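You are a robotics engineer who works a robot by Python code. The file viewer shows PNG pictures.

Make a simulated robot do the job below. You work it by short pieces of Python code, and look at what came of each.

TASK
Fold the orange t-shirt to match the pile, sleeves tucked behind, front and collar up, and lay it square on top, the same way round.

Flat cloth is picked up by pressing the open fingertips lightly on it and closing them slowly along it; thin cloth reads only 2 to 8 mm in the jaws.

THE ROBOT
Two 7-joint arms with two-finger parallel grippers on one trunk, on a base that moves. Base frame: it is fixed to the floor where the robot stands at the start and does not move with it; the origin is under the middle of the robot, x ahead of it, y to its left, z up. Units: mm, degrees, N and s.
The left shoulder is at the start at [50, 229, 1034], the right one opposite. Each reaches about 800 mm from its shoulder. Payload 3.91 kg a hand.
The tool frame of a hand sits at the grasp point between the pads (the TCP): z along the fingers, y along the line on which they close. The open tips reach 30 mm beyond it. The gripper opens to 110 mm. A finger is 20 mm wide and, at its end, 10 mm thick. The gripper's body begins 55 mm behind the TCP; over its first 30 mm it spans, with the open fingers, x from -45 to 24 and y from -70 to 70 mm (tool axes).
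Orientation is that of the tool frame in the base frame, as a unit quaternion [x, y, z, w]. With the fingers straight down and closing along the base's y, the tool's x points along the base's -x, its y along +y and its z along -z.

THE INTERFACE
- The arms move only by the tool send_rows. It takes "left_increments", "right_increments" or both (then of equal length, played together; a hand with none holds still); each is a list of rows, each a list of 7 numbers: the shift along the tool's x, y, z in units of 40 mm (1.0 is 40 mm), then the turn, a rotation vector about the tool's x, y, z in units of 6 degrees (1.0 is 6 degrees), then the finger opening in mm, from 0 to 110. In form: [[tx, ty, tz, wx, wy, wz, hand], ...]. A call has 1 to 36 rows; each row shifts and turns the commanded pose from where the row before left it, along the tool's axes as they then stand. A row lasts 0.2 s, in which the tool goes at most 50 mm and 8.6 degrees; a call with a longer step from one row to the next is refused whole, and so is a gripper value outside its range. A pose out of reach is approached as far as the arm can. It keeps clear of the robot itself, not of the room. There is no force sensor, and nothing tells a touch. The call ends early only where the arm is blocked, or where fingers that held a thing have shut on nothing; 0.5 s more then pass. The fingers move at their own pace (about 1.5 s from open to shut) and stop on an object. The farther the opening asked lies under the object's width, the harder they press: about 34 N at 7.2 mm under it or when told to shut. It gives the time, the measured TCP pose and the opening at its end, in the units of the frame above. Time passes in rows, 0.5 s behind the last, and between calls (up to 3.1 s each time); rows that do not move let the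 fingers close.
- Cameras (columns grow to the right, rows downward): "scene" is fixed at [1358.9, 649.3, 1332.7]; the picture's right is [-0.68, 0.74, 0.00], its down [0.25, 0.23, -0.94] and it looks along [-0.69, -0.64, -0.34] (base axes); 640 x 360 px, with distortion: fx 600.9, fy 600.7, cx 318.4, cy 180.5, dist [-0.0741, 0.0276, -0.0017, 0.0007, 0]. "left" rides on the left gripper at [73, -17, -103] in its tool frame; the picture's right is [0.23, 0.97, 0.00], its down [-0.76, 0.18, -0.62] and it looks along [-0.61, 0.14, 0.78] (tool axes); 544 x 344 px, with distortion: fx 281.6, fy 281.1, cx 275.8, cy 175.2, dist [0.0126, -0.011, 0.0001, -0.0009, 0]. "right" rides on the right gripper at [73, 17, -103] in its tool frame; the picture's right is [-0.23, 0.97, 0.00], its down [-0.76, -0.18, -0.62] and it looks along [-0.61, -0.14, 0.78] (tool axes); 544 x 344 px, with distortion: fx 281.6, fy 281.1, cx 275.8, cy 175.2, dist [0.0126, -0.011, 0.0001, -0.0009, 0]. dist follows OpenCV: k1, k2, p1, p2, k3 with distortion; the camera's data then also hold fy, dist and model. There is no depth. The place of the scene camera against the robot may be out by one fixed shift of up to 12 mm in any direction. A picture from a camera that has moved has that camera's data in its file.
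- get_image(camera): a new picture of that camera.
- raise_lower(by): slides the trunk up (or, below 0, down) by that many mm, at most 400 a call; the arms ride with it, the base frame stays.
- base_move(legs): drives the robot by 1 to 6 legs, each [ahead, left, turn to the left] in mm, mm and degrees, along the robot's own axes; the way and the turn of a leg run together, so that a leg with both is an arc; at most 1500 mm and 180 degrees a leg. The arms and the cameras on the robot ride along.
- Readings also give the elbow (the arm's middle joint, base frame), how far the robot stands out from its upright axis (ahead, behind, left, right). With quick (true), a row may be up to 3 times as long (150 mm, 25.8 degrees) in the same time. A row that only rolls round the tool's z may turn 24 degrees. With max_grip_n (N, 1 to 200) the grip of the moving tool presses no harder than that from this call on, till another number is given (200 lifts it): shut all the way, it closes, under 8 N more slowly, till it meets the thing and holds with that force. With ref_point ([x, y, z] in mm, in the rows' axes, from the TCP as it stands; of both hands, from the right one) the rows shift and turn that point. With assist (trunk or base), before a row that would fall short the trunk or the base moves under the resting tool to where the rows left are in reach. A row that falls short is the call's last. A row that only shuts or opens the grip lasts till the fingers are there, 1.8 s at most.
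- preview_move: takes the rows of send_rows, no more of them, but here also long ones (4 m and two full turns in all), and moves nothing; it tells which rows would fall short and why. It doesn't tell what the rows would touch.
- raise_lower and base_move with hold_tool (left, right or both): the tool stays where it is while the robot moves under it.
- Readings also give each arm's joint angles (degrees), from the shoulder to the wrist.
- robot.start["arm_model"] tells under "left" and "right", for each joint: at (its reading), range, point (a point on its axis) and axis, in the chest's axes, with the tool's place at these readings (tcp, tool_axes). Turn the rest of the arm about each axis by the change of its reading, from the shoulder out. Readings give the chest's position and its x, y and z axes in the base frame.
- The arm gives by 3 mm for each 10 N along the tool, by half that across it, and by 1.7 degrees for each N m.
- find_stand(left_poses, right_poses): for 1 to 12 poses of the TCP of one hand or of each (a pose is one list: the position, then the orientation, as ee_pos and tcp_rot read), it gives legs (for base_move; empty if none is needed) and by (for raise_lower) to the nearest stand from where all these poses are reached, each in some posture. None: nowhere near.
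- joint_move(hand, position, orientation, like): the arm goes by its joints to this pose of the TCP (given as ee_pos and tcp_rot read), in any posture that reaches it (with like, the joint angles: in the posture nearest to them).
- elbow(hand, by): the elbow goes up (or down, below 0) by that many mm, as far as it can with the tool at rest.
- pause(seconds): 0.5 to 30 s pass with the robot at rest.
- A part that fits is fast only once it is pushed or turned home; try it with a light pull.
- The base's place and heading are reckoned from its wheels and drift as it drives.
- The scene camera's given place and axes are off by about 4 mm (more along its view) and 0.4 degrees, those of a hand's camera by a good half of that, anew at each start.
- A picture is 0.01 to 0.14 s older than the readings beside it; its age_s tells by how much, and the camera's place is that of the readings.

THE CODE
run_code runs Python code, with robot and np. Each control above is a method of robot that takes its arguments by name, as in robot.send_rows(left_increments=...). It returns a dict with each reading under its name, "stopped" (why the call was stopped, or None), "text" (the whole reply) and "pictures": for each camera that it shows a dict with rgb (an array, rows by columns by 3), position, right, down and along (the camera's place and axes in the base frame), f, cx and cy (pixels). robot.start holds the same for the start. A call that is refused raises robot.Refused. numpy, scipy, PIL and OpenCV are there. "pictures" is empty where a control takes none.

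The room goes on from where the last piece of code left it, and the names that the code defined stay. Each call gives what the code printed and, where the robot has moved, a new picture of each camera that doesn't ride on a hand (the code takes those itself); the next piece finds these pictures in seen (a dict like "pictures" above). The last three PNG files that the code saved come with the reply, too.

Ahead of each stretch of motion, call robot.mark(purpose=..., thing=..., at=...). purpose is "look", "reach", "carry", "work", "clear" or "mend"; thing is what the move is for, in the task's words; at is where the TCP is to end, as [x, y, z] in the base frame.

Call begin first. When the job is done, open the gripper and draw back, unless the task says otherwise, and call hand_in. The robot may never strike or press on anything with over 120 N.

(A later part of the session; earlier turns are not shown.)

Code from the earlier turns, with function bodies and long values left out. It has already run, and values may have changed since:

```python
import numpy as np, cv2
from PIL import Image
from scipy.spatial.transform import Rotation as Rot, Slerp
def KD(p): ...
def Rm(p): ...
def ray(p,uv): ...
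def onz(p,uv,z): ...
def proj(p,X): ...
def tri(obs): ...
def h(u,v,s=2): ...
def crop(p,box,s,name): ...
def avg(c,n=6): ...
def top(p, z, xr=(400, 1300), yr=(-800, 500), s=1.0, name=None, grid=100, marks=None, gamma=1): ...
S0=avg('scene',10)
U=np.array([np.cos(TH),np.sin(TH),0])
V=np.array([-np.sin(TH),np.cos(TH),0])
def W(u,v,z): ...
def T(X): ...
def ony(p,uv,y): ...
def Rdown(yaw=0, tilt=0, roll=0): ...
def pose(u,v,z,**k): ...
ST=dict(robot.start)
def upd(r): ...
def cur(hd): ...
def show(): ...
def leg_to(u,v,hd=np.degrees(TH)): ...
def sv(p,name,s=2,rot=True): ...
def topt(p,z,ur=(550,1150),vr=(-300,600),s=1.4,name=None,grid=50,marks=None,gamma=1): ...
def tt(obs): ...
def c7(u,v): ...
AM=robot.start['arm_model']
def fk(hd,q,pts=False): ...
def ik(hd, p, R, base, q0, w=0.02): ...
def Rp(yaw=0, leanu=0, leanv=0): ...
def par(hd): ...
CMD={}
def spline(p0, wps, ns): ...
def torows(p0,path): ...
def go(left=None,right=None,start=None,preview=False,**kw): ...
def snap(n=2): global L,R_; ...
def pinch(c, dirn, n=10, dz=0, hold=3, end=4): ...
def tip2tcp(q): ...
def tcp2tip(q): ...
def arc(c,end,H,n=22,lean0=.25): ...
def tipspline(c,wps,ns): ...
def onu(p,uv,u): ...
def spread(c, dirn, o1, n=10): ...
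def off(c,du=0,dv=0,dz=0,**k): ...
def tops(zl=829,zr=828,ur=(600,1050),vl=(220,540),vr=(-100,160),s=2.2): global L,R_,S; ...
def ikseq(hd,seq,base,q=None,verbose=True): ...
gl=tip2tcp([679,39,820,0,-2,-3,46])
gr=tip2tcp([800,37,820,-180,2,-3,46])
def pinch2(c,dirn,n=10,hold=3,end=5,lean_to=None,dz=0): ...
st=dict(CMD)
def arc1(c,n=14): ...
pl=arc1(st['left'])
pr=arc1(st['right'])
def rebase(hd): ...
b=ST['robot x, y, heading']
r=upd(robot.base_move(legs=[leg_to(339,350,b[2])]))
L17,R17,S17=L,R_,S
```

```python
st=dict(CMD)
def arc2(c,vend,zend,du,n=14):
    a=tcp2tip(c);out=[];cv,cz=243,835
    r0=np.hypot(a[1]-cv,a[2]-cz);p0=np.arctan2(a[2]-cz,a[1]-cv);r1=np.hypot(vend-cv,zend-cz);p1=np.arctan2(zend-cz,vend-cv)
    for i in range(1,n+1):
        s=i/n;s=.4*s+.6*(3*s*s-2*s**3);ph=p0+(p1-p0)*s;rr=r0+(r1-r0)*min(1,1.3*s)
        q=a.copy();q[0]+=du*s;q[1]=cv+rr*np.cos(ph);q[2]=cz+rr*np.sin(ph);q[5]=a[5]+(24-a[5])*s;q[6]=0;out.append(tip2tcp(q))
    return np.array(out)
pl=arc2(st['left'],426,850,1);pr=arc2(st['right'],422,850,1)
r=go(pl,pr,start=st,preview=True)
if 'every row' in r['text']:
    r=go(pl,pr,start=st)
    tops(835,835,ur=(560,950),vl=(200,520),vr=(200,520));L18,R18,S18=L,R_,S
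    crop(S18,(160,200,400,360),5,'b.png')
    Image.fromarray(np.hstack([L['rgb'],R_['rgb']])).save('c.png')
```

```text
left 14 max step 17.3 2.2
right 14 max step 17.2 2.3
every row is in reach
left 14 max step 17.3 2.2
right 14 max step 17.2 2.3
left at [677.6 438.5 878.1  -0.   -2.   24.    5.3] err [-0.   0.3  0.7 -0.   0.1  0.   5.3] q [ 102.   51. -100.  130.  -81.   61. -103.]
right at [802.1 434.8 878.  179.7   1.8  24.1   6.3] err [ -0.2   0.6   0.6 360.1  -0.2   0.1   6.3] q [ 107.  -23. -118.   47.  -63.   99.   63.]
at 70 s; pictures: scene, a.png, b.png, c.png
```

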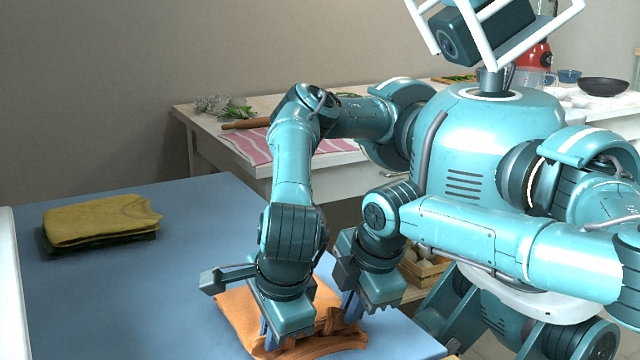

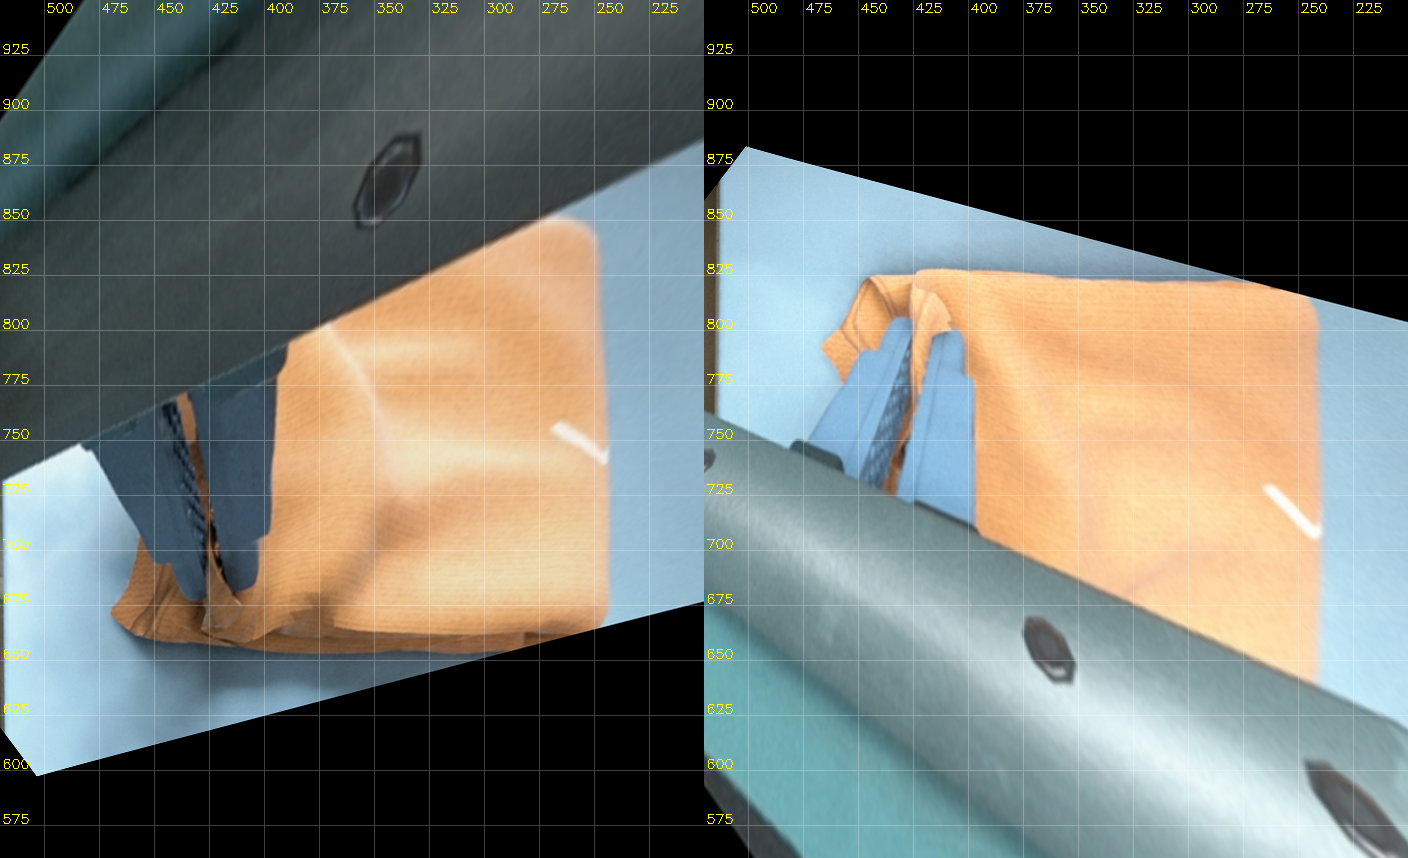

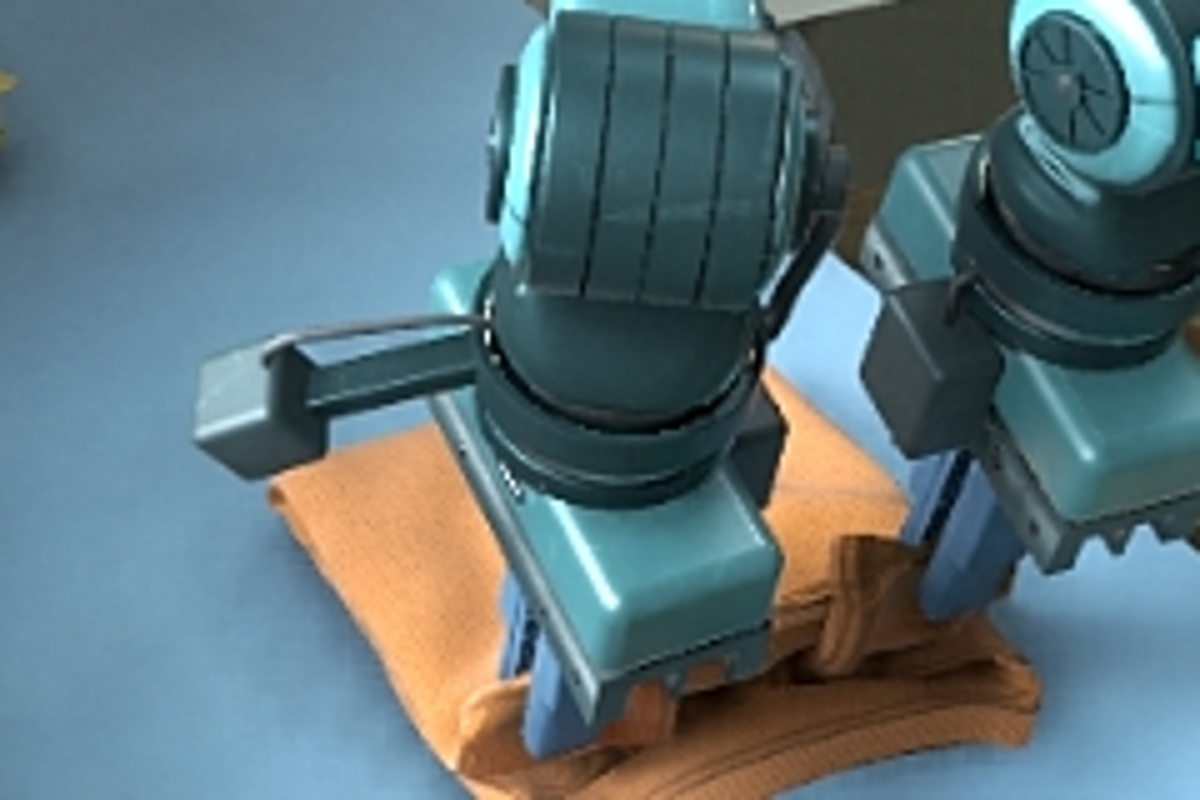

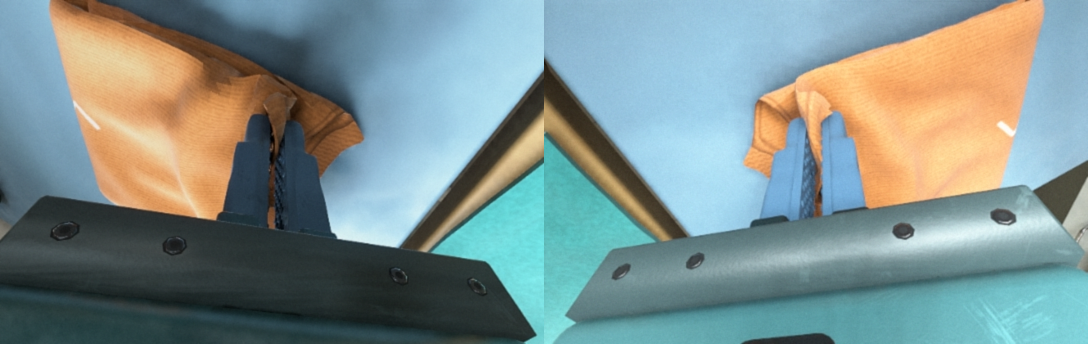

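```python
b0=(335.5,345.8,-19.6,1034)
def pair(cu,cv,z,rot,lean,half=62,splay=2):
    # centre of the two tips, rot: 0 = as on the table, -90 = as on the pile; lean: wrists toward the collar side
    a=np.radians(rot);e=np.array([np.cos(a),np.sin(a)]);c=np.array([-np.sin(a),np.cos(a)])  # e: near->far hand, c: collar direction on the table
    out={}
    for hd,sg,y0 in(('left',-1,0),('right',1,-180)):
        Rr=Rot.from_euler('z',rot,degrees=True)*Rot.from_rotvec(-U*np.radians(lean))*Rot.from_rotvec(V*np.radians(sg*splay))*Rdown(yaw=y0)
        z_=-Rr.apply([0,0,1.]);lv=np.degrees(np.arcsin(z_@V));lu=np.degrees(np.arctan2(z_@U,z_[2]))
        R2=(Rot.from_rotvec(V*np.radians(lu))*Rot.from_rotvec(-U*np.radians(lv))).inv()*Rr
        yaw=(R2*Rdown().inv()).as_rotvec(degrees=True)[2];yaw=y0+rot+((yaw-y0-rot+180)%360-180)
        out[hd]=np.r_[np.array([cu,cv])+sg*half*e,z,yaw,lu,lv]
    return out
Q={}
for hd in('left','right'):
    seq=[pair(*x)[hd] for x in[(740,420,822,0,5),(740,330,1000,0,0),(760,290,1060,-40,-12),(800,250,1060,-78,-25)]]
    w,res=ikseq(hd,seq,b0);Q[hd]=res[-1]
for base in[(390,50,-19.7,1034),(390,50,-32,1034),(390,50,-32,1120),(370,20,-38,1080)]:
    print(base)
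    for hd in('left','right'):
        seq=[pair(*x)[hd] for x in[(850,-100,1060,-90,-25),(1020,-123,1040,-90,-30),(950,-123,990,-90,-42),(873,-123,872,-90,-60),(810,-123,900,-90,-60)]]
        ikseq(hd,seq,base,Q[hd])
```

```text
left [678.  420.  822.    0.2  -2.    5. ] [ 106.   34. -105.  125.  -84.   73.  -91.] 0.0 [309. 386.  68.]
  left [ 678.  330. 1000.    0.   -2.   -0.] [122.  14. -89. 101. -60.  92. -92.] 0.0 [309. 282. 163.]
  left [ 712.5  329.9 1060.   -40.9   -9.3   -7.9] [ 125.    7.  -84.   88.  -66.  107. -137.] 0.0 [304. 245. 179.]
  left [ 787.1  310.6 1060.   -79.1  -24.9   -3.1] [ 116.    6.  -78.   92.  -90.  105. -169.] 32.1 [327. 243. 141.]
  right [ 802.   420.   822.  -180.2    2.     5. ] [ 106.   -8. -113.   66.  -64.   80.   67.] 0.0 [ 345. -170.   78.]
  right [ 802.  330. 1000. -180.    2.    0.] [ 122.   11. -103.   75.  -56.   94.   61.] 0.0 [ 312. -269.  161.]
  right [ 807.5  250.1 1060.  -220.4   -6.2  -10.5] [ 132.   29. -107.   86.  -53.   87.   94.] 0.0 [ 260. -364.  184.]
  right [ 812.9  189.4 1060.  -259.1  -24.1   -7. ] [ 143.   41. -115.  104.  -66.   74.  134.] 0.0 [ 204. -419.  191.]
(390, 50, -19.7, 1034)
  left [ 850.  -38. 1060.  -90.  -25.    2.] [ 120.    2.  -83.   94.  -90.   94. -169.] 73.3 [319. 221. 156.]
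  left [1020.  -61. 1040.  -90.  -30.    2.] [ 132.   -7. -122.   80.  -90.   53. -169.] 134.7 [284. 176. 197.]
  left [950. -61. 990. -90. -42.   2.] [ 136.  -10. -124.   86.  -90.   54. -169.] 42.6 [269. 158. 209.]
  left [873. -61. 872. -90. -60.   2.] [ 127.  -20. -126.  102. -120.   68. -135.] 0.0 [286. 108. 162.]
  left [810. -61. 900. -90. -60.   2.] [ 133.  -20. -117.  111. -114.   75. -132.] 0.0 [265. 107. 188.]
  right [ 850. -162. 1060. -270.  -25.   -2.] [ 148.   48. -119.  108.  -69.   79.  143.] 0.0 [ 174. -447.  183.]
  right [1020. -185. 1040. -270.  -30.   -2.] [ 130.   34. -120.   75.  -73.   68.  125.] 0.0 [ 260. -390.  163.]
  right [ 950. -185.  990. -270.  -42.   -2.] [ 137.   50. -126.  110.  -98.   57.  151.] 0.0 [ 203. -457.  145.]
  right [ 873. -185.  872. -270.  -60.   -2.] [  66.   70.  -77.  140. -160.   69.  169.] 0.0 [ 164. -514.  -46.]
  right [ 810. -185.  900. -270.  -60.   -2.] [  87.   73.  -92.  141. -149.   67.  169.] 57.7 [ 158. -520.   -6.]
(390, 50, -32, 1034)
  left [ 850.  -38. 1060.  -90.  -25.    2.] [ 116.   14.  -79.   98.  -90.  104. -169.] 44.8 [323. 284. 137.]
  left [1020.  -61. 1040.  -90.  -30.    2.] [ 133.    7. -123.   87.  -90.   61. -169.] 112.8 [285. 249. 202.]
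  left [950. -61. 990. -90. -42.   2.] [ 137.    3. -126.   94.  -90.   60. -169.] 21.8 [272. 229. 218.]
  left [873. -61. 872. -90. -60.   2.] [ 131.  -13. -133.  112. -118.   70. -127.] 0.0 [286. 146. 184.]
  left [810. -61. 900. -90. -60.   2.] [ 137.  -14. -123.  119. -110.   77. -124.] 0.0 [261. 138. 209.]
  right [ 850. -162. 1060. -270.  -25.   -2.] [ 140.   32. -114.   98.  -65.   72.  137.] 0.0 [ 230. -379.  204.]
  right [1020. -185. 1040. -270.  -30.   -2.] [ 122.   15. -114.   57.  -67.   68.  116.] 0.0 [ 312. -291.  155.]
  right [ 950. -185.  990. -270.  -42.   -2.] [ 130.   32. -122.   98.  -91.   49.  146.] 0.0 [ 265. -377.  168.]
  right [ 873. -185.  872. -270.  -60.   -2.] [  80.   52.  -90.  129. -158.   65.  169.] 0.0 [ 252. -462.  -35.]
  right [ 810. -185.  900. -270.  -60.   -2.] [  82.   58.  -87.  141. -153.   72.  169.] 10.3 [ 229. -482.  -25.]
(390, 50, -32, 1120)
  left [ 850.  -38. 1060.  -90.  -25.    2.] [ 118.   16.  -95.  103.  -90.   89. -169.] 19.5 [320. 294. 140.]
  left [1020.  -61. 1040.  -90.  -30.    2.] [ 129.    3. -131.   86.  -90.   53. -169.] 82.1 [300. 231. 184.]
  left [950. -61. 990. -90. -42.   2.] [ 131.   -2. -134.   93.  -93.   53. -164.] 0.0 [292. 204. 193.]
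  left [873. -61. 872. -90. -60.   2.] [ 118.  -20. -141.  107. -125.   72. -117.] 0.0 [310. 111. 123.]
  left [810. -61. 900. -90. -60.   2.] [ 121.  -20. -131.  115. -120.   82. -116.] 0.0 [301. 109. 138.]
  right [ 850. -162. 1060. -270.  -25.   -2.] [ 135.   34. -119.  108.  -75.   63.  144.] 0.0 [ 246. -388.  180.]
  right [1020. -185. 1040. -270.  -30.   -2.] [ 117.   18. -117.   67.  -74.   58.  123.] 0.0 [ 322. -310.  127.]
  right [ 950. -185.  990. -270.  -42.   -2.] [ 121.   32. -125.  102. -107.   44.  158.] 0.0 [ 288. -380.  130.]
  right [ 873. -185.  872. -270.  -60.   -2.] [  40.   47.  -56.  123. -161.   62.  144.] 31.6 [ 202. -446. -162.]
  right [ 810. -185.  900. -270.  -60.   -2.] [  25.   49.  -40.  138. -161.   70.  139.] 30.4 [ 153. -455. -186.]
(370, 20, -38, 1080)
  left [ 850.  -38. 1060.  -90.  -25.    2.] [ 117.   28.  -88.  108.  -90.   98. -169.] 32.0 [303. 355. 129.]
  left [1020.  -61. 1040.  -90.  -30.    2.] [ 136.   13. -136.   93.  -90.   53. -169.] 93.0 [274. 286. 207.]
  left [950. -61. 990. -90. -42.   2.] [ 138.    9. -139.  100.  -90.   52. -169.] 0.0 [265. 267. 221.]
  left [873. -61. 872. -90. -60.   2.] [ 125.   -7. -143.  118. -127.   73. -117.] 0.0 [311. 180. 162.]
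  left [810. -61. 900. -90. -60.   2.] [ 130.   -9. -134.  126. -119.   79. -114.] 0.0 [291. 165. 185.]
  right [ 850. -162. 1060. -270.  -25.   -2.] [ 133.   20. -113.   92.  -67.   65.  138.] 0.0 [ 274. -317.  197.]
  right [1020. -185. 1040. -270.  -30.   -2.] [ 114.   -1. -112.   42.  -67.   65.  112.] 0.0 [ 336. -206.  118.]
  right [ 950. -185.  990. -270.  -42.   -2.] [ 123.   17. -122.   89.  -93.   42.  149.] 0.0 [ 309. -301.  155.]
  right [ 873. -185.  872. -270.  -60.   -2.] [  77.   36.  -93.  117. -161.   62.  169.] 9.4 [ 304. -397.  -60.]
  right [ 810. -185.  900. -270.  -60.   -2.] [  75.   43.  -89.  132. -161.   72.  169.] 7.2 [ 284. -424.  -62.]
at 70 s; pictures: none, as the robot has not moved
```

```python
import itertools,time
def fkJ(hd,q):
    m=AM[hd];R=np.eye(3);t=np.zeros(3);ps=[];ax=[]
    for i in range(7):
        a=AX[hd][i];p=PT[hd][i];ps.append(R@p+t);ax.append(R@a)
        th=np.radians(q[i]-m['at'][i]);K=KX[hd][i];Ri=np.eye(3)+np.sin(th)*K+(1-np.cos(th))*K@K
        t=t+R@(p-Ri@p);R=R@Ri
    x=R@np.array(m['tcp'])+t
    ax=np.array(ax);J=np.vstack([np.cross(ax,x-np.array(ps)).T,ax.T*300])*np.pi/180
    return x,R@RT[hd],J,ps
AX={hd:[np.array(a)/np.linalg.norm(a) for a in AM[hd]['axis']] for hd in AM};PT={hd:np.array(AM[hd]['point']) for hd in AM}
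KX={hd:[np.array([[0,-a[2],a[1]],[a[2],0,-a[0]],[-a[1],a[0],0]]) for a in AX[hd]] for hd in AM}
RT={hd:Rot.from_matrix(np.array(AM[hd]['tool_axes']).T).as_matrix() for hd in AM}
def ikf(hd,pl_,Rl,q,it=12):
    rg=np.array(AM[hd]['range']);q=np.array(q,float)
    for k in range(it):
        x,R,J,ps=fkJ(hd,q);e=np.r_[pl_-x,cv2.Rodrigues(Rl@R.T)[0].ravel()*300]
        lo=np.clip(25-(q-rg[:,0]),0,None);hi=np.clip(25-(rg[:,1]-q),0,None);g=(lo**2-hi**2)*.01
        Jp=J.T@np.linalg.inv(J@J.T+.05*np.eye(6));dq=Jp@e+(np.eye(7)-Jp@J)@g*(k<it-3)
        dq*=min(1,15/max(1e-6,abs(dq).max()));q=q+dq
    x,R,J,ps=fkJ(hd,q);e=np.r_[pl_-x,cv2.Rodrigues(Rl@R.T)[0].ravel()*300]
    return q,np.linalg.norm(e),min((q-rg[:,0]).min(),(rg[:,1]-q).min()),ps[3]
def local(c,base):
    c=tip2tcp(np.r_[c[:6],0]);Rb=Rot.from_euler('z',base[2],degrees=True).as_matrix()
    return Rb.T@(W(*c[:3])-W(base[0],base[1],base[3])),Rb.T@Rp(*c[3:6]).as_matrix()
def evalp(keys,base,Q0,verbose=False):
    m=99;out={}
    for hd in('left','right'):
        q=Q0[hd]
        for k in keys:
            q,e,mg,el=ikf(hd,*local(pair(*k)[hd],base),q);m=min(m,mg if e<3 else -e)
            if verbose:print(hd,k,q.round(),round(e,1),round(mg),el.round())
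        out[hd]=q
    return m,out
Q0={'left':np.array([125,0,-120,100,-105,65,-140.]),'right':np.array([125,30,-120,100,-100,55,140.])}
res=[];t0=time.time()
for bu,bv,hh,cz in itertools.product((280,330,380),(40,),(0,-12,-24),(980,1034,1120)):
    for lf,le in[(-50,-45),(-60,-45),(-70,-45),(-60,-55),(-70,-55),(-70,-65)]:
        keys=[(930,-110,1060,-90,lf),(1010,-123,1035,-90,lf),(940,-123,985,-90,(lf+le)/2),(873,-123,872,-90,le),(835,-123,895,-90,le)]
        m,_=evalp(keys,(bu,bv,-19.7+hh,cz),Q0);res.append((round(m,1),bu,bv,hh,cz,lf,le))
res.sort(reverse=True);print(time.time()-t0)
for x in res[:25]:print(x)
```

```text
4.0066187381744385
(np.float64(8.7), 330, 40, -24, 1120, -60, -45)
(np.float64(8.0), 330, 40, -24, 1120, -60, -55)
(np.float64(7.4), 280, 40, -24, 1120, -70, -45)
(np.float64(7.4), 280, 40, -24, 1120, -70, -55)
(np.float64(7.1), 380, 40, -24, 980, -70, -45)
(np.float64(7.1), 380, 40, -24, 980, -70, -55)
(np.float64(7.1), 380, 40, -24, 980, -70, -65)
(np.float64(7.1), 330, 40, -24, 1034, -70, -45)
(np.float64(7.1), 330, 40, -24, 1034, -70, -55)
(np.float64(6.7), 380, 40, -24, 1034, -60, -45)
(np.float64(6.3), 280, 40, -24, 1034, -70, -45)
(np.float64(6.3), 280, 40, -24, 1034, -70, -55)
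(np.float64(6.1), 380, 40, -24, 1120, -50, -45)
(np.float64(5.9), 280, 40, -24, 1034, -70, -65)
(np.float64(5.6), 380, 40, -24, 1034, -60, -55)
(np.float64(5.0), 380, 40, -24, 1120, -60, -45)
(np.float64(4.8), 330, 40, -24, 1120, -70, -45)
(np.float64(4.8), 330, 40, -24, 1120, -70, -55)
(np.float64(4.8), 330, 40, -24, 980, -70, -45)
(np.float64(4.8), 330, 40, -24, 980, -70, -55)
(np.float64(4.8), 330, 40, -24, 980, -70, -65)
(np.float64(4.7), 280, 40, -24, 1120, -60, -45)
(np.float64(4.7), 280, 40, -24, 1120, -60, -55)
(np.float64(4.5), 380, 40, -12, 980, -70, -45)
(np.float64(4.5), 380, 40, -12, 980, -70, -55)
at 70 s; pictures: none, as the robot has not moved
```

```python
print(ST['stands out'])
def onv(p,uv,v):
    o,d=ray(p,uv);o=T(o);d=T(d);return o+d*(v-o[1])/d[1]
for n,uv in[('leg top inner',(575,350)),('leg corner',(530,362)),('shelf front',(890,580)),('shelf front2',(1200,478)),('handle',(768,350)),('handle2',(845,335))]:
    print(n,onv(S0,h(*uv),-260))
def pair(cu,cv,z,rot,lean,half=62,splay=(2,2),y0s=(0,-180)):
    a=np.radians(rot);e=np.array([np.cos(a),np.sin(a)]);out={}
    for hd,sg,y0,sp in(('left',-1,y0s[0],splay[0]),('right',1,y0s[1],splay[1])):
        Rr=Rot.from_euler('z',rot,degrees=True)*Rot.from_rotvec(-U*np.radians(lean))*Rot.from_rotvec(V*np.radians(sg*sp))*Rdown(yaw=y0)
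        z_=-Rr.apply([0,0,1.]);lv=np.degrees(np.arcsin(z_@V));lu=np.degrees(np.arctan2(z_@U,z_[2]))
        R2=(Rot.from_rotvec(V*np.radians(lu))*Rot.from_rotvec(-U*np.radians(lv))).inv()*Rr
        yaw=(R2*Rdown().inv()).as_rotvec(degrees=True)[2];yaw=y0+rot+((yaw-y0-rot+180)%360-180)
        out[hd]=np.r_[np.array([cu,cv])+sg*half*e,z,yaw,lu,lv]
    return out
def evalh(hd,keys,base,q,verbose=False,**kw):
    m=99
    for k in keys:
        q,e,mg,el=ikf(hd,*local(pair(*k,**kw)[hd],base),q);m=min(m,mg if e<3 else -e)
        if verbose:print(hd,k,q.round(),round(e,1),round(mg),el.round())
    return m,q
var={'a':(dict(),Q0['left']),'b':(dict(splay=(9,9),y0s=(180,-180)),np.array([125,0,-120,100,-105,65,40.]))}
for vn,(kw,ql) in var.items():
  res=[]
  for bu,(bv,hh),cz in itertools.product((280,320,360,400),((60,0),(100,-12),(140,-24),(80,-20)),(980,1034,1120)):
    for lf,le in[(-35,-45),(-45,-45),(-60,-45),(-70,-45),(-45,-55),(-60,-55),(-70,-55),(-80,-55)]:
        keys=[(930,-110,1060,-90,lf),(1010,-123,1035,-90,lf),(940,-123,985,-90,(lf+le)/2),(873,-123,872,-90,le),(835,-123,895,-90,le)]
        base=(bu,bv,-19.7+hh,cz)
        ml,_=evalh('left',keys,base,ql,**kw);mr,_=evalh('right',keys,base,Q0['right'],**kw)
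        res.append((round(float(min(ml,mr)),1),round(float(ml),1),round(float(mr),1),bu,bv,hh,cz,lf,le))
  res.sort(reverse=True);print(vn)
  for hh in (0,-12,-24,-20):
    for x in [x for x in res if x[5]==hh][:4]:print(x)
```

```text
[570.0, 300.0, 520.0, 300.0]
leg top inner [ 450.3 -260.   823.8]
leg corner [ 513.3 -260.   817.9]
shelf front [-108.3 -260.   333.6]
shelf front2 [-869.7 -260.   346.5]
handle [ 151.2 -260.   775.1]
handle2 [  16.6 -260.   776.4]
a
(2.5, 4.1, 2.5, 360, 60, 0, 1034, -70, -45)
(2.0, 4.1, 2.0, 360, 60, 0, 1034, -70, -55)
(2.0, 2.0, 2.9, 400, 60, 0, 980, -70, -45)
(1.7, 3.8, 1.7, 320, 60, 0, 980, -80, -55)
(6.7, 8.1, 6.7, 360, 100, -12, 1034, -70, -45)
(6.7, 8.1, 6.7, 360, 100, -12, 1034, -70, -55)
(6.4, 6.4, 7.6, 360, 100, -12, 1120, -60, -45)
(5.7, 7.4, 5.7, 320, 100, -12, 980, -80, -55)
(12.8, 16.1, 12.8, 400, 140, -24, 1120, -60, -45)
(11.0, 15.3, 11.0, 400, 140, -24, 1034, -70, -45)
(11.0, 15.3, 11.0, 400, 140, -24, 1034, -70, -55)
(10.9, 10.9, 13.4, 360, 140, -24, 1034, -70, -45)
(8.6, 9.9, 8.6, 400, 80, -20, 980, -70, -45)
(8.5, 8.5, 9.2, 320, 80, -20, 1034, -70, -45)
(8.5, 8.5, 9.2, 320, 80, -20, 1034, -70, -55)
(8.0, 12.6, 8.0, 360, 80, -20, 1120, -60, -45)
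b
(12.6, 12.6, 16.5, 320, 60, 0, 980, -70, -45)
(12.1, 12.1, 13.0, 320, 60, 0, 1034, -60, -45)
(11.9, 15.2, 11.9, 360, 60, 0, 980, -70, -45)
(11.9, 15.0, 11.9, 360, 60, 0, 980, -60, -45)
(22.9, 22.9, 23.6, 360, 100, -12, 980, -60, -45)
(21.2, 21.2, 22.4, 320, 100, -12, 1034, -60, -45)
(21.0, 22.1, 21.0, 360, 100, -12, 980, -70, -45)
(20.9, 20.9, 24.8, 320, 100, -12, 980, -70, -45)
(24.8, 24.8, 26.7, 400, 140, -24, 980, -45, -45)
(24.0, 24.0, 28.6, 400, 140, -24, 980, -60, -45)
(24.0, 24.0, 26.1, 400, 140, -24, 980, -35, -45)
(23.0, 23.0, 30.7, 360, 140, -24, 980, -60, -45)
(23.2, 23.2, 24.3, 360, 80, -20, 980, -60, -45)
(22.5, 22.5, 23.6, 360, 80, -20, 980, -45, -45)
(21.8, 21.8, 29.3, 320, 80, -20, 980, -60, -45)
(20.9, 20.9, 24.8, 280, 80, -20, 980, -60, -45)
at 70 s; pictures: none, as the robot has not moved
```

```python
def tob0(k,B1,B0):
    a=np.radians(B0[2]-B1[2]);d=np.array(k[:2])-B1[:2];d=np.array([[np.cos(a),-np.sin(a)],[np.sin(a),np.cos(a)]])@d
    return (B0[0]+d[0],B0[1]+d[1],k[2]+B0[3]-B1[3],k[3]+B0[2]-B1[2],k[4])
def pairpath(keys,o=0,**kw):
    ps=[pair(*k,**kw) for k in keys]
    return [np.array([tip2tcp(np.r_[p[hd],o]) for p in ps]) for hd in('left','right')]
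for B1,lf,le in[((395,140,-43.7,1034),-70,-52),((395,140,-43.7,1034),-60,-52),((375,140,-43.7,1034),-70,-55),((395,140,-43.7,1034),-50,-52)]:
    k0=[(740,418,822,0,5),(740,385,915,0,5),(745,310,990,-5,0),(790,330,1055,-30,-25),(870,400,1060,-66,lf+5)]
    k1=[(960,-90,1060,-90,lf),(1020,-123,1045,-90,lf),(1015,-123,1010,-90,lf),(950,-123,980,-90,(lf+le)/2),(900,-123,930,-90,le),(873,-123,872,-90,le),(825,-123,890,-90,le),(800,-123,940,-90,le)]
    keys=k0+[tob0(k,np.array(B1),np.array(b0)) for k in k1]
    kk=[]
    for a,b in zip(keys[:-1],keys[1:]): kk+=[np.array(a),(np.array(a)+np.array(b))/2]
    kk.append(np.array(keys[-1]))
    pl,pr=pairpath(kk);print(B1,lf,le)
    r=go(pl,pr,start=CMD,preview=True)
```

```text
(395, 140, -43.7, 1034) -70 -52
left 25 max step 68.4 26.8
right 25 max step 56.1 26.8
every row is in reach
(395, 140, -43.7, 1034) -60 -52
left 25 max step 68.7 23.4
right 25 max step 56.1 23.4
every row is in reach
(375, 140, -43.7, 1034) -70 -55
left 25 max step 68.4 26.8
right 25 max step 56.1 26.8
every row is in reach
(395, 140, -43.7, 1034) -50 -52
left 25 max step 69.7 20.6
right 25 max step 56.1 20.6
left hand would fall short: row 11, 12, 13, 14, 15 (row 11: joint 7 at its end (1 is at the shoulder); short by 18.0 mm and 1.0 degrees; the last pose is in reach with the trunk moved by 100.0 mm; with assist the robot looks for a place from which the rows are in reach)
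at 70 s; pictures: scene
```

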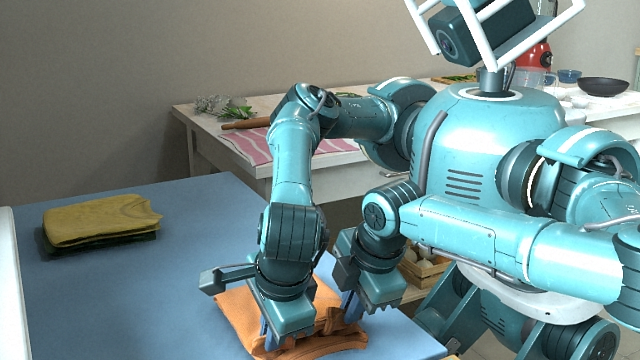

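```python
st=dict(CMD)
pl=tipspline(st['left'],[[678,430,852,0,-2,17,16],[678,448,851,0,-2,4,60],[678,448,836,0,-2,4,60],[678,448,821.8,0,-2,4,60]],[3,5,2,3])
pr=tipspline(st['right'],[[801,426,852,-180,2,17,16],[800,443,851,-180,2,4,60],[800,443,836,-180,2,4,60],[800,443,821.8,-180,2,4,60]],[3,5,2,3])
robot.mark(purpose='reach',thing='collar end of the folded orange t-shirt',at=list(W(678,450,852)))
r=go(pl[:8],pr[:8],start=st)
tops(830,830,ur=(560,950),vl=(200,520),vr=(200,520));L19,R19,S19=L,R_,S
crop(S19,(160,200,400,360),5,'b.png')
Image.fromarray(np.hstack([L['rgb'],R_['rgb']])).save('c.png')
```

```text
left 8 max step 3.2 3.4
right 8 max step 2.9 3.4
left at [677.4 450.5 880.8  -0.1  -2.1   4.2  60.4] err [ 0.4  0.4 -0.1 -0.1 -0.1  0.2  0.4] q [ 110.   39. -103.  127.  -80.   76.  -95.]
right at [ 800.2  445.9  881.9 -179.8    2.2    4.    59.5] err [-0.8  0.9  1.   0.2  0.2 -0.  -0.5] q [ 108.  -10. -111.   63.  -62.   83.   67.]
at 73 s; pictures: scene, a.png, b.png, c.png
```

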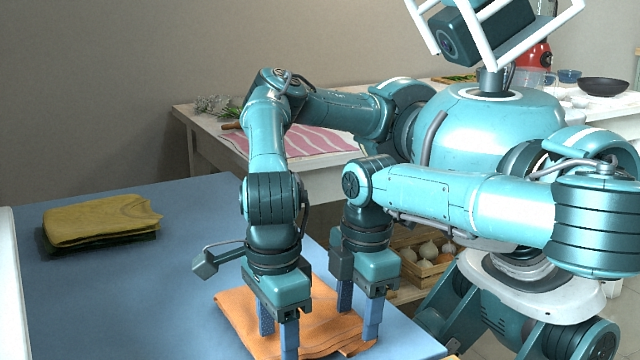

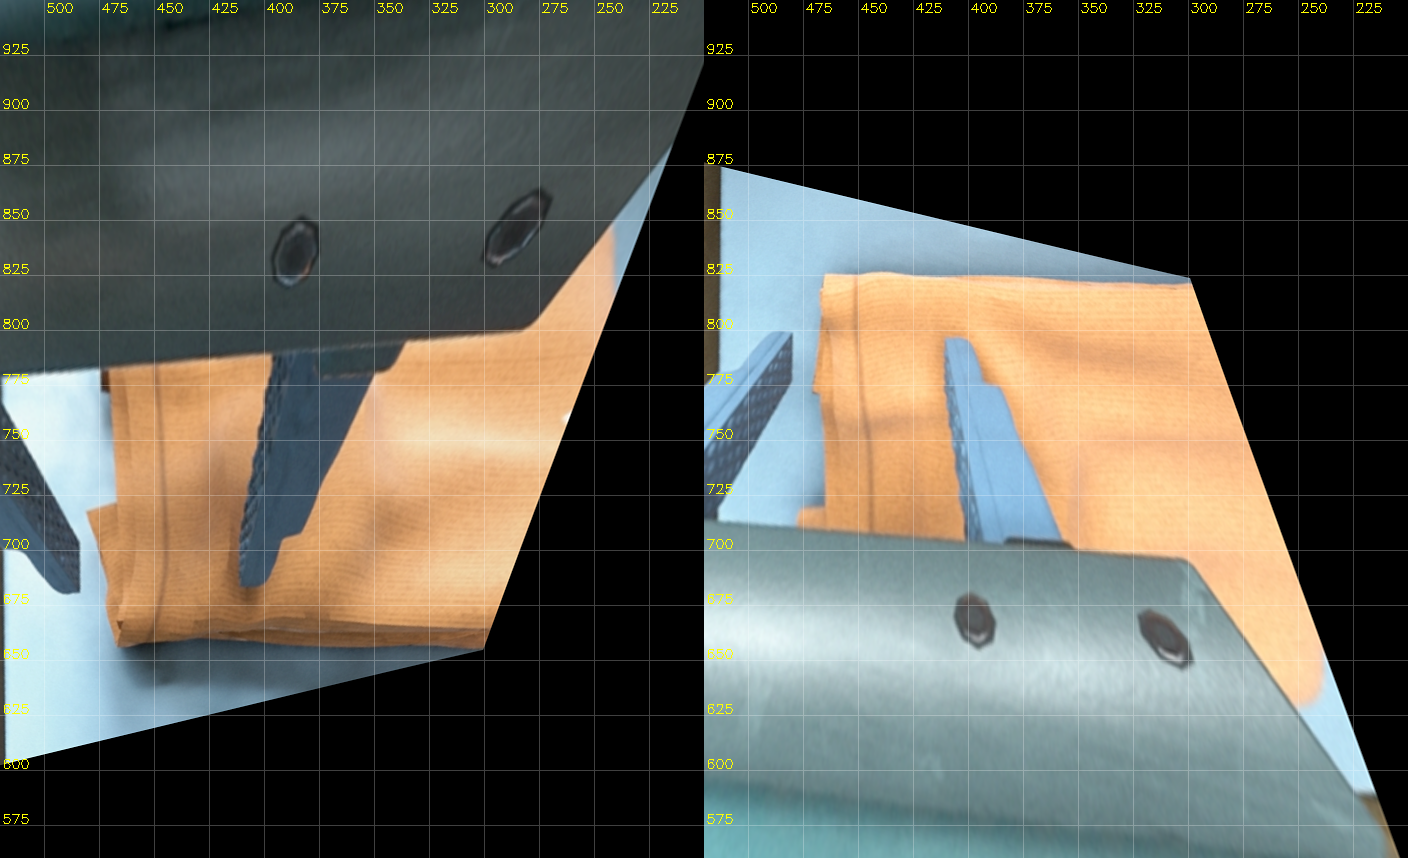

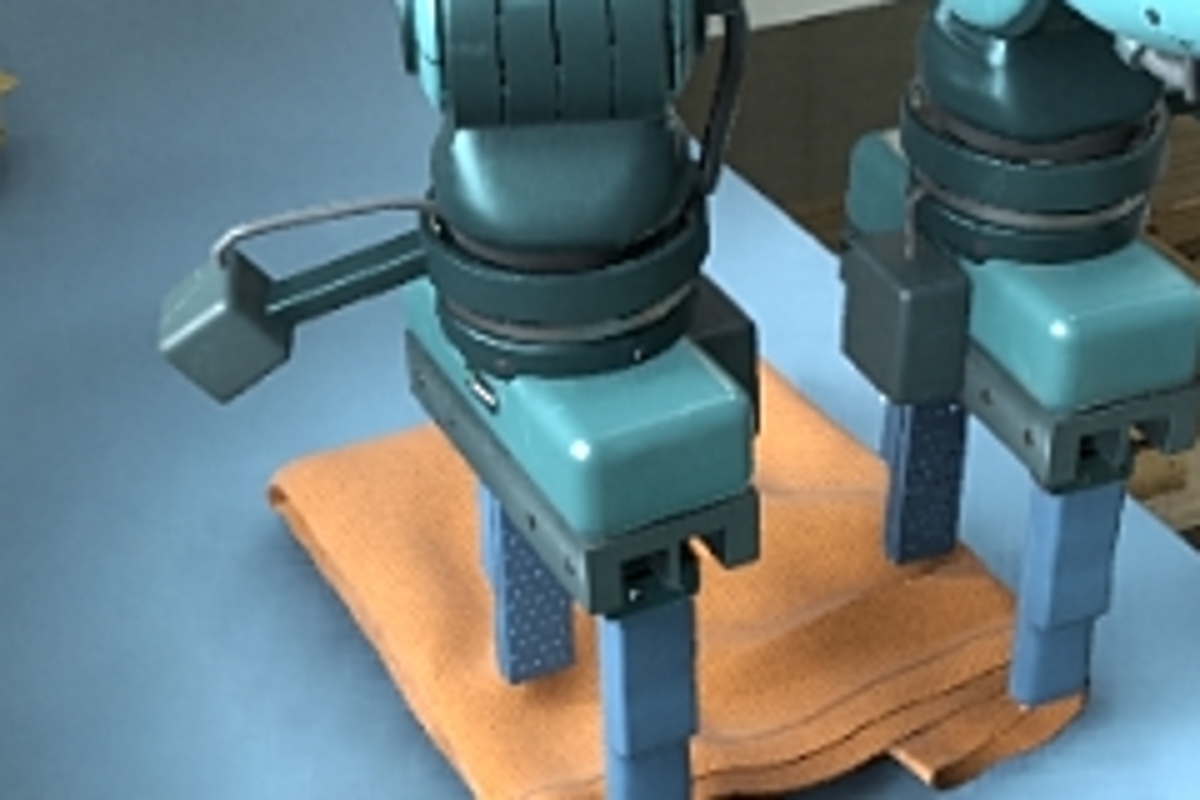

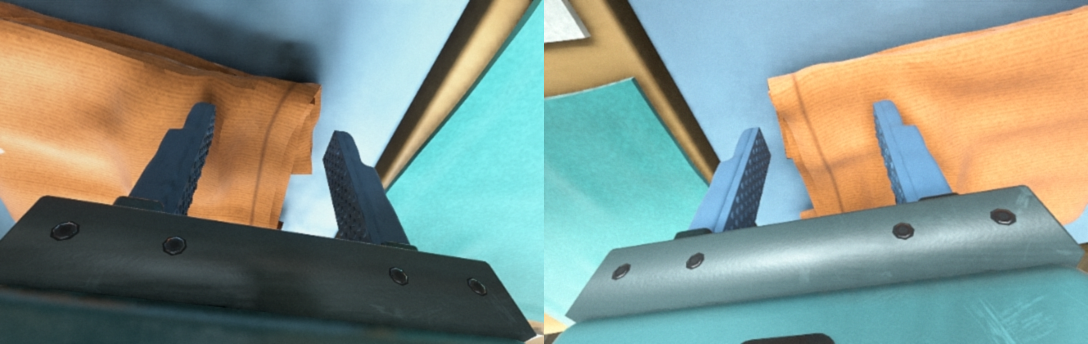

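```python
st=dict(CMD)
pl=tipspline(st['left'],[[679,451,838,0,-2,4,64],[679,451,821.8,0,-2,4,64]],[3,4])
pr=tipspline(st['right'],[[799,445,838,-180,2,4,64],[799,445,821.8,-180,2,4,64]],[3,4])
r=go(pl,pr,start=st)
La=avg('left',1);Ra=avg('right',1)
Image.fromarray(np.hstack([La['rgb'],Ra['rgb']])).save('c.png')
ok=all(.9<par(hd)[2]-CMD[hd][2]<8 for hd in('left','right'));print(ok)
if ok:
    st=dict(CMD)
    robot.mark(purpose='work',thing='pinch the collar end of the folded orange t-shirt',at=list(W(679,428,852)))
    r=go(pinch2(st['left'],(0,-1),n=14,end=10,lean_to=8),pinch2(st['right'],(0,-1),n=14,end=10,lean_to=8),start=st)
L20,R20=snap()
```

```text
left 7 max step 5.5 0.0
right 7 max step 5.4 0.0
left at [678.1 452.9 854.2  -0.2  -2.3   4.5  63.2] err [ 0.2 -0.2  2.5 -0.2 -0.3  0.5 -0.8] q [ 107.   39. -106.  128.  -85.   74.  -94.]
right at [ 800.1  447.4  856.2 -180.     2.     4.4   64.3] err [0.1 0.3 4.5 0.  0.  0.4 0.3] q [ 106.  -11. -112.   63.  -63.   80.   68.]
True
left 17 max step 2.1 0.3
right 17 max step 2.1 0.3
left at [677.8 429.2 855.8   0.1  -2.4   8.2   7.8] err [-0.2  1.   4.3  0.1 -0.4  0.2  7.8] q [ 105.   37. -104.  127.  -85.   71.  -92.]
right at [ 799.1  424.4  857.  -179.8    1.5    7.8    7.7] err [-0.9  2.2  5.5  0.2 -0.5 -0.2  7.7] q [ 108.   -9. -114.   66.  -64.   82.   68.]
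at 78 s; pictures: scene, c.png, a.png, b.png
```

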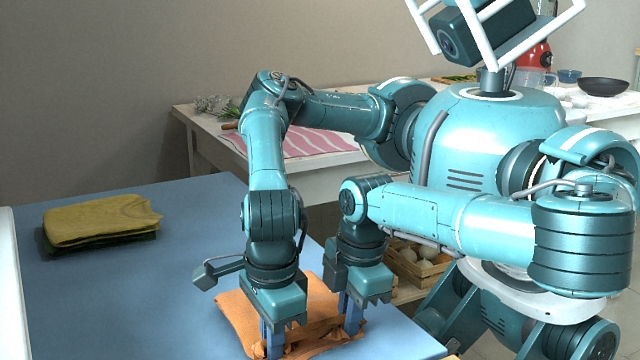

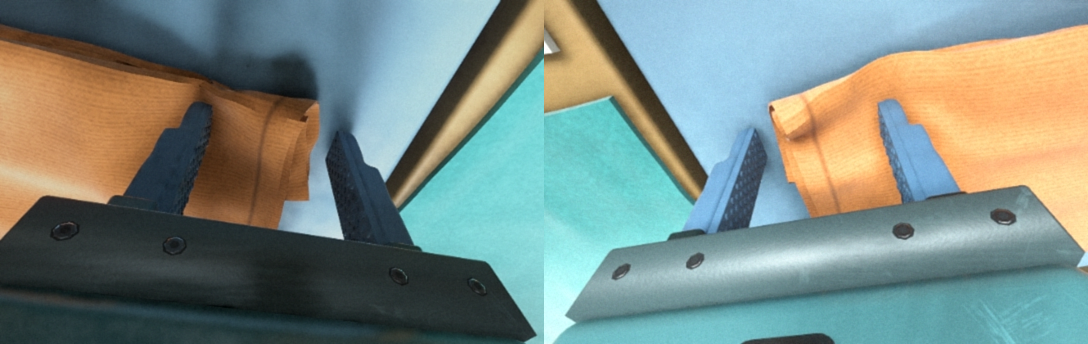

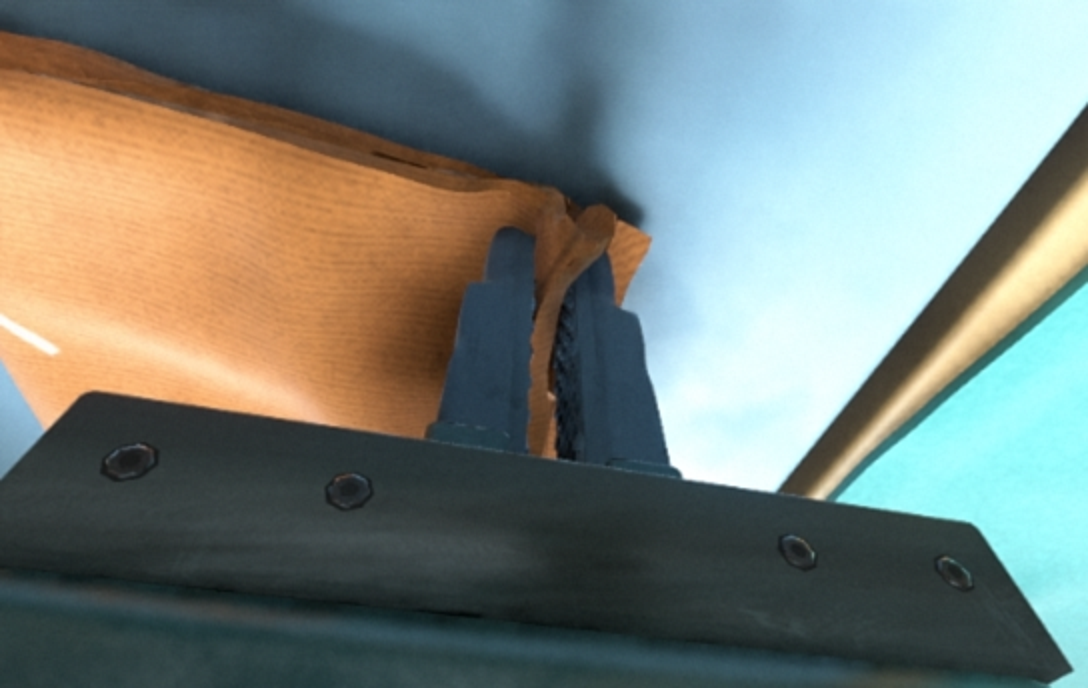

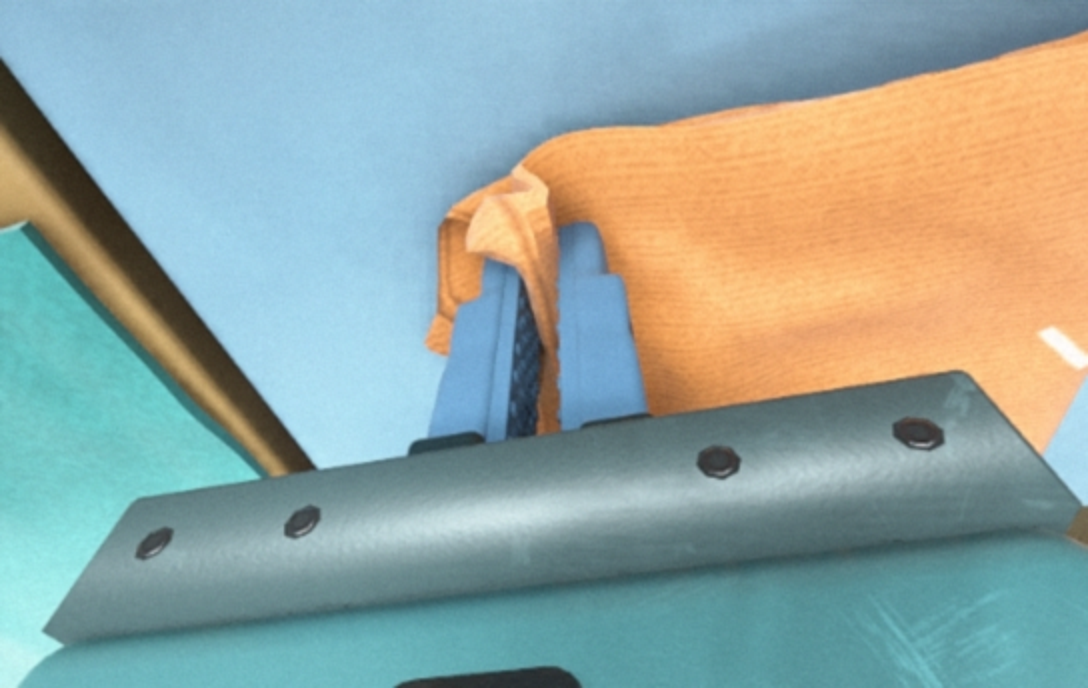

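```python
S20=avg('scene',6);crop(S20,(220,280,390,360),8,'a.png')
a=topt(L20,826,ur=(620,850),vr=(360,500),s=4,grid=10,gamma=.7);b=topt(R20,826,ur=(620,850),vr=(360,500),s=4,grid=10,gamma=1)
Image.fromarray(np.hstack([a,b])).save('b.png')
a=np.array(Image.fromarray(L20['rgb']).crop((220,70,350,200)).resize((780,780),Image.BICUBIC));a=(255*(a/255.)**.6).astype(np.uint8)
b=np.array(Image.fromarray(R20['rgb']).crop((195,60,325,190)).resize((780,780),Image.BICUBIC))
Image.fromarray(np.hstack([a,b])).save('c.png')
```

```text
at 78 s; pictures: a.png, b.png, c.png
```

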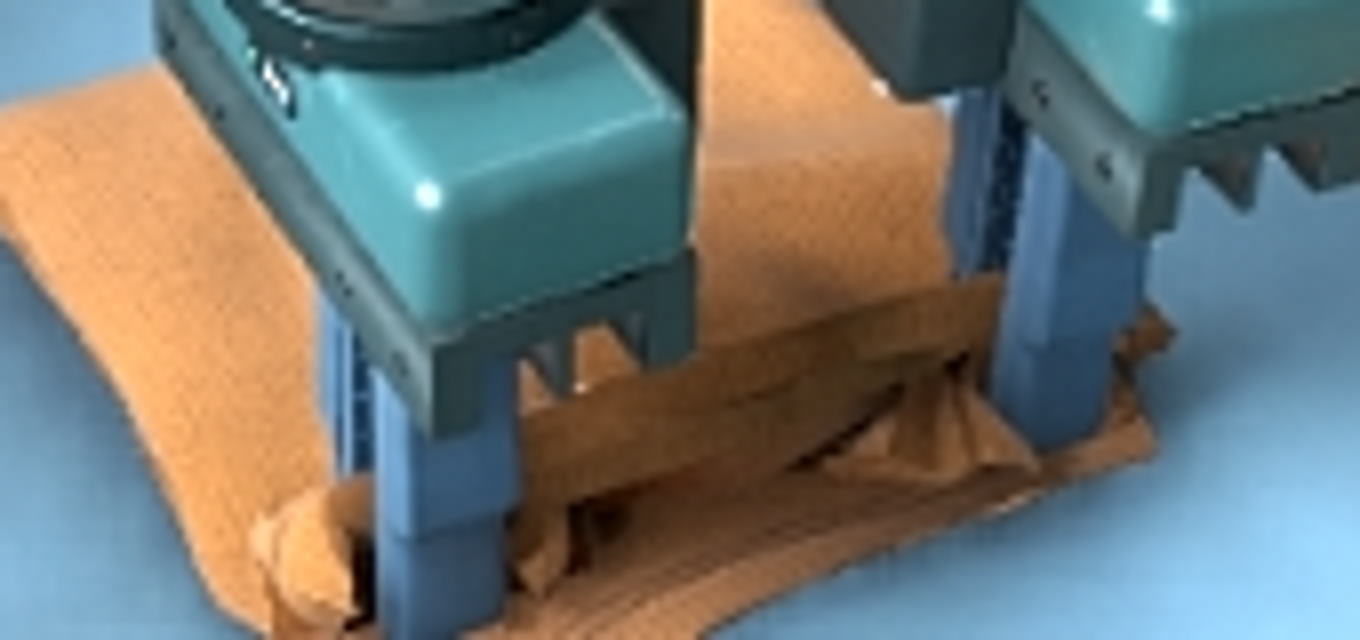

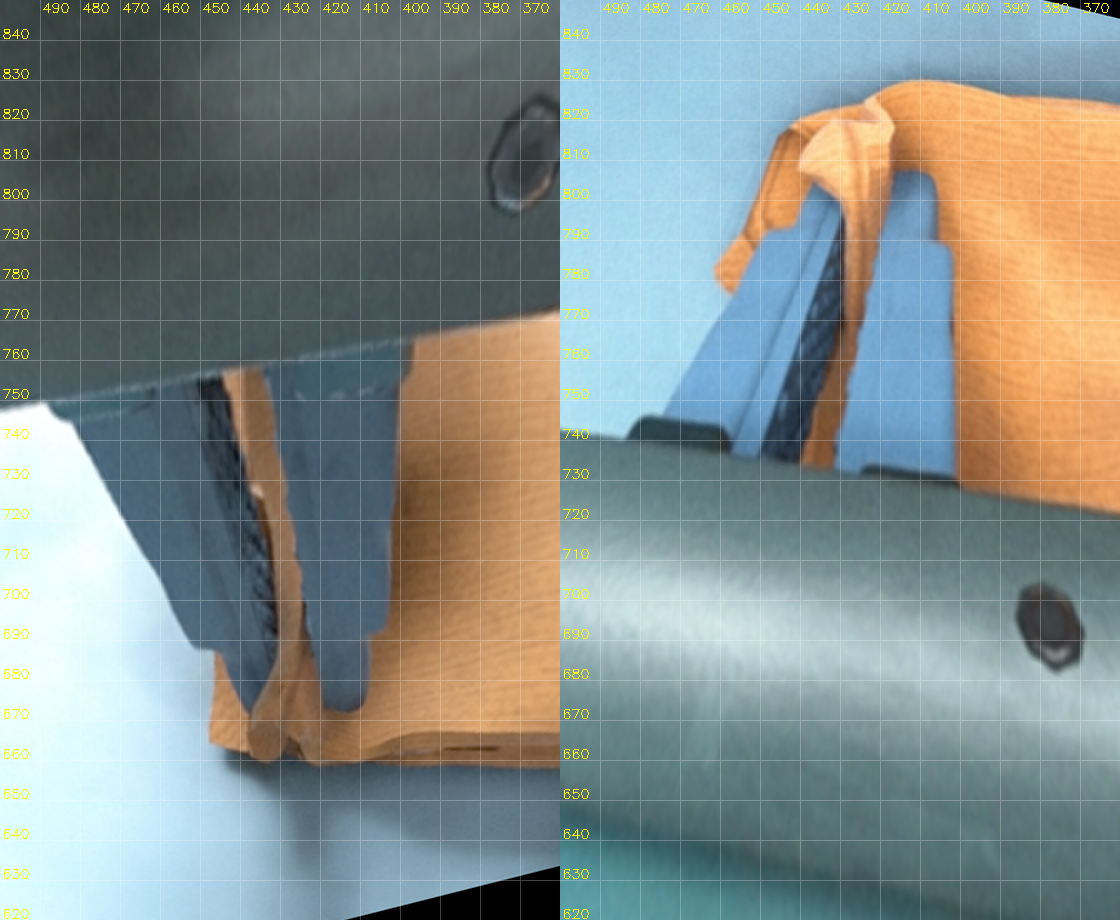

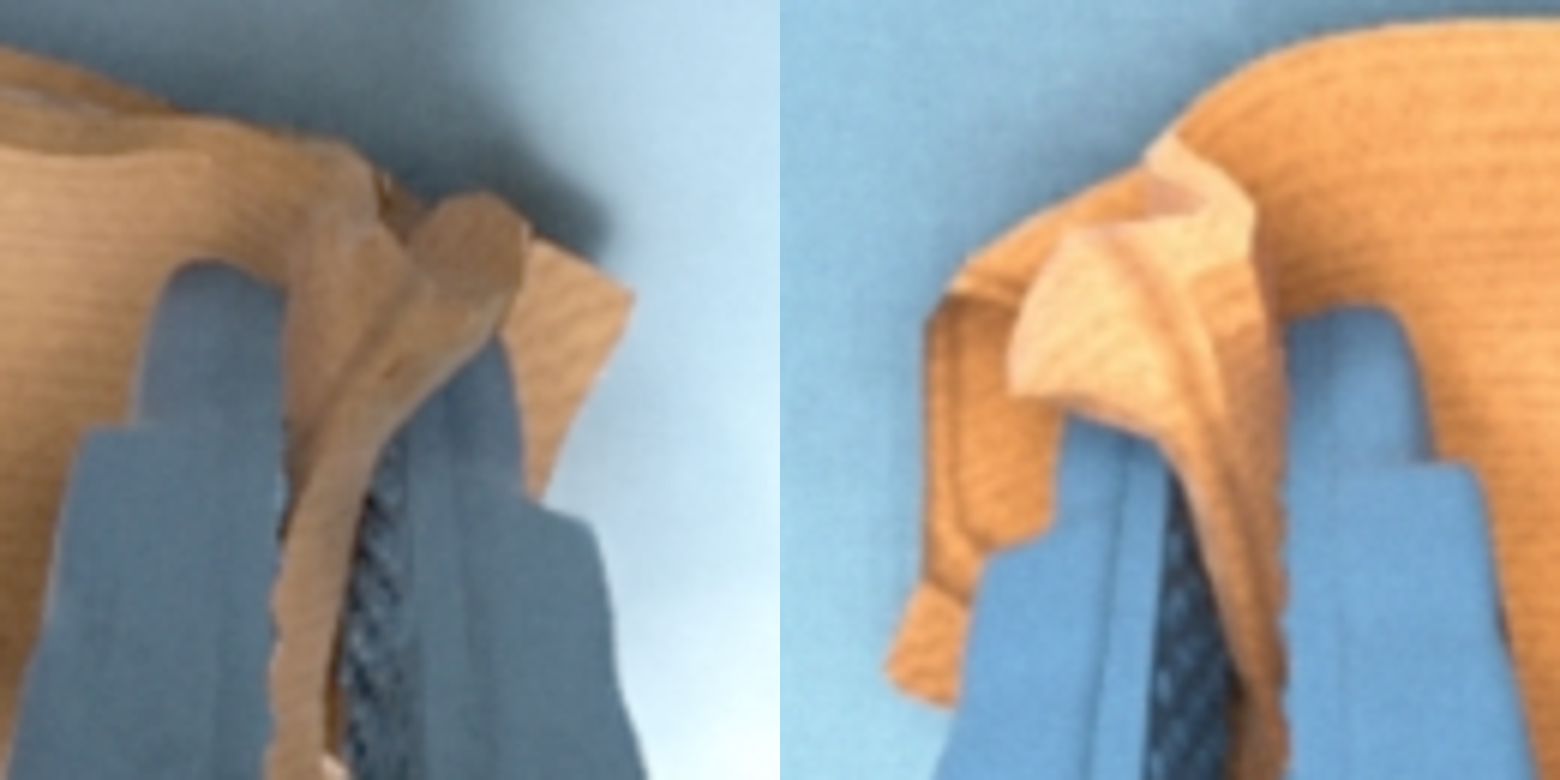

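```python
st=dict(CMD)
a=tcp2tip(st['left']);b=tcp2tip(st['right']);print(a,b)
pl=tipspline(st['left'],[[679,a[1]-2,846,0,-2,7,0],[679,a[1]-13,856,0,-2,5,0]],[3,3])
pr=tipspline(st['right'],[[799,b[1]-2,846,-180,2,7,0],[799,b[1]-12,856,-180,2,5,0]],[3,3])
robot.mark(purpose='mend',thing='hem of the folded orange t-shirt',at=list(W(679,413,856)))
r=go(pl,pr,start=st)
def close_look(z=826,vr=(360,500)):
    global L,R_,S
    L=avg('left',3);R_=avg('right',3);S=avg('scene',5);crop(S,(200,270,390,360),7,'a.png')
    a=topt(L,z,ur=(620,850),vr=vr,s=4,grid=10,gamma=.7);b=topt(R_,z,ur=(620,850),vr=vr,s=4,grid=10,gamma=1)
    Image.fromarray(np.hstack([a,b])).save('b.png')
    Image.fromarray(np.hstack([(255*(L['rgb']/255.)**.7).astype(np.uint8),R_['rgb']])).resize((1632,516),Image.BICUBIC).save('c.png')
close_look()
```

```text
[679.  424.  821.8   0.   -2.    8.    0. ] [ 799.   418.   821.8 -180.     2.     8.     0. ]
left 6 max step 10.7 0.9
right 6 max step 10.7 0.9
left at [678.2 414.4 886.9  -0.   -2.1   5.2   6.8] err [ 0.3  0.8  1.  -0.  -0.1  0.2  6.8] q [ 110.   32. -101.  124.  -78.   75.  -91.]
right at [ 799.4  409.4  886.8 -179.9    1.9    5.     6.6] err [-0.7  0.8  0.9  0.1 -0.1 -0.   6.6] q [ 111.   -4. -111.   71.  -63.   82.   68.]
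at 80 s; pictures: scene, a.png, b.png, c.png
```

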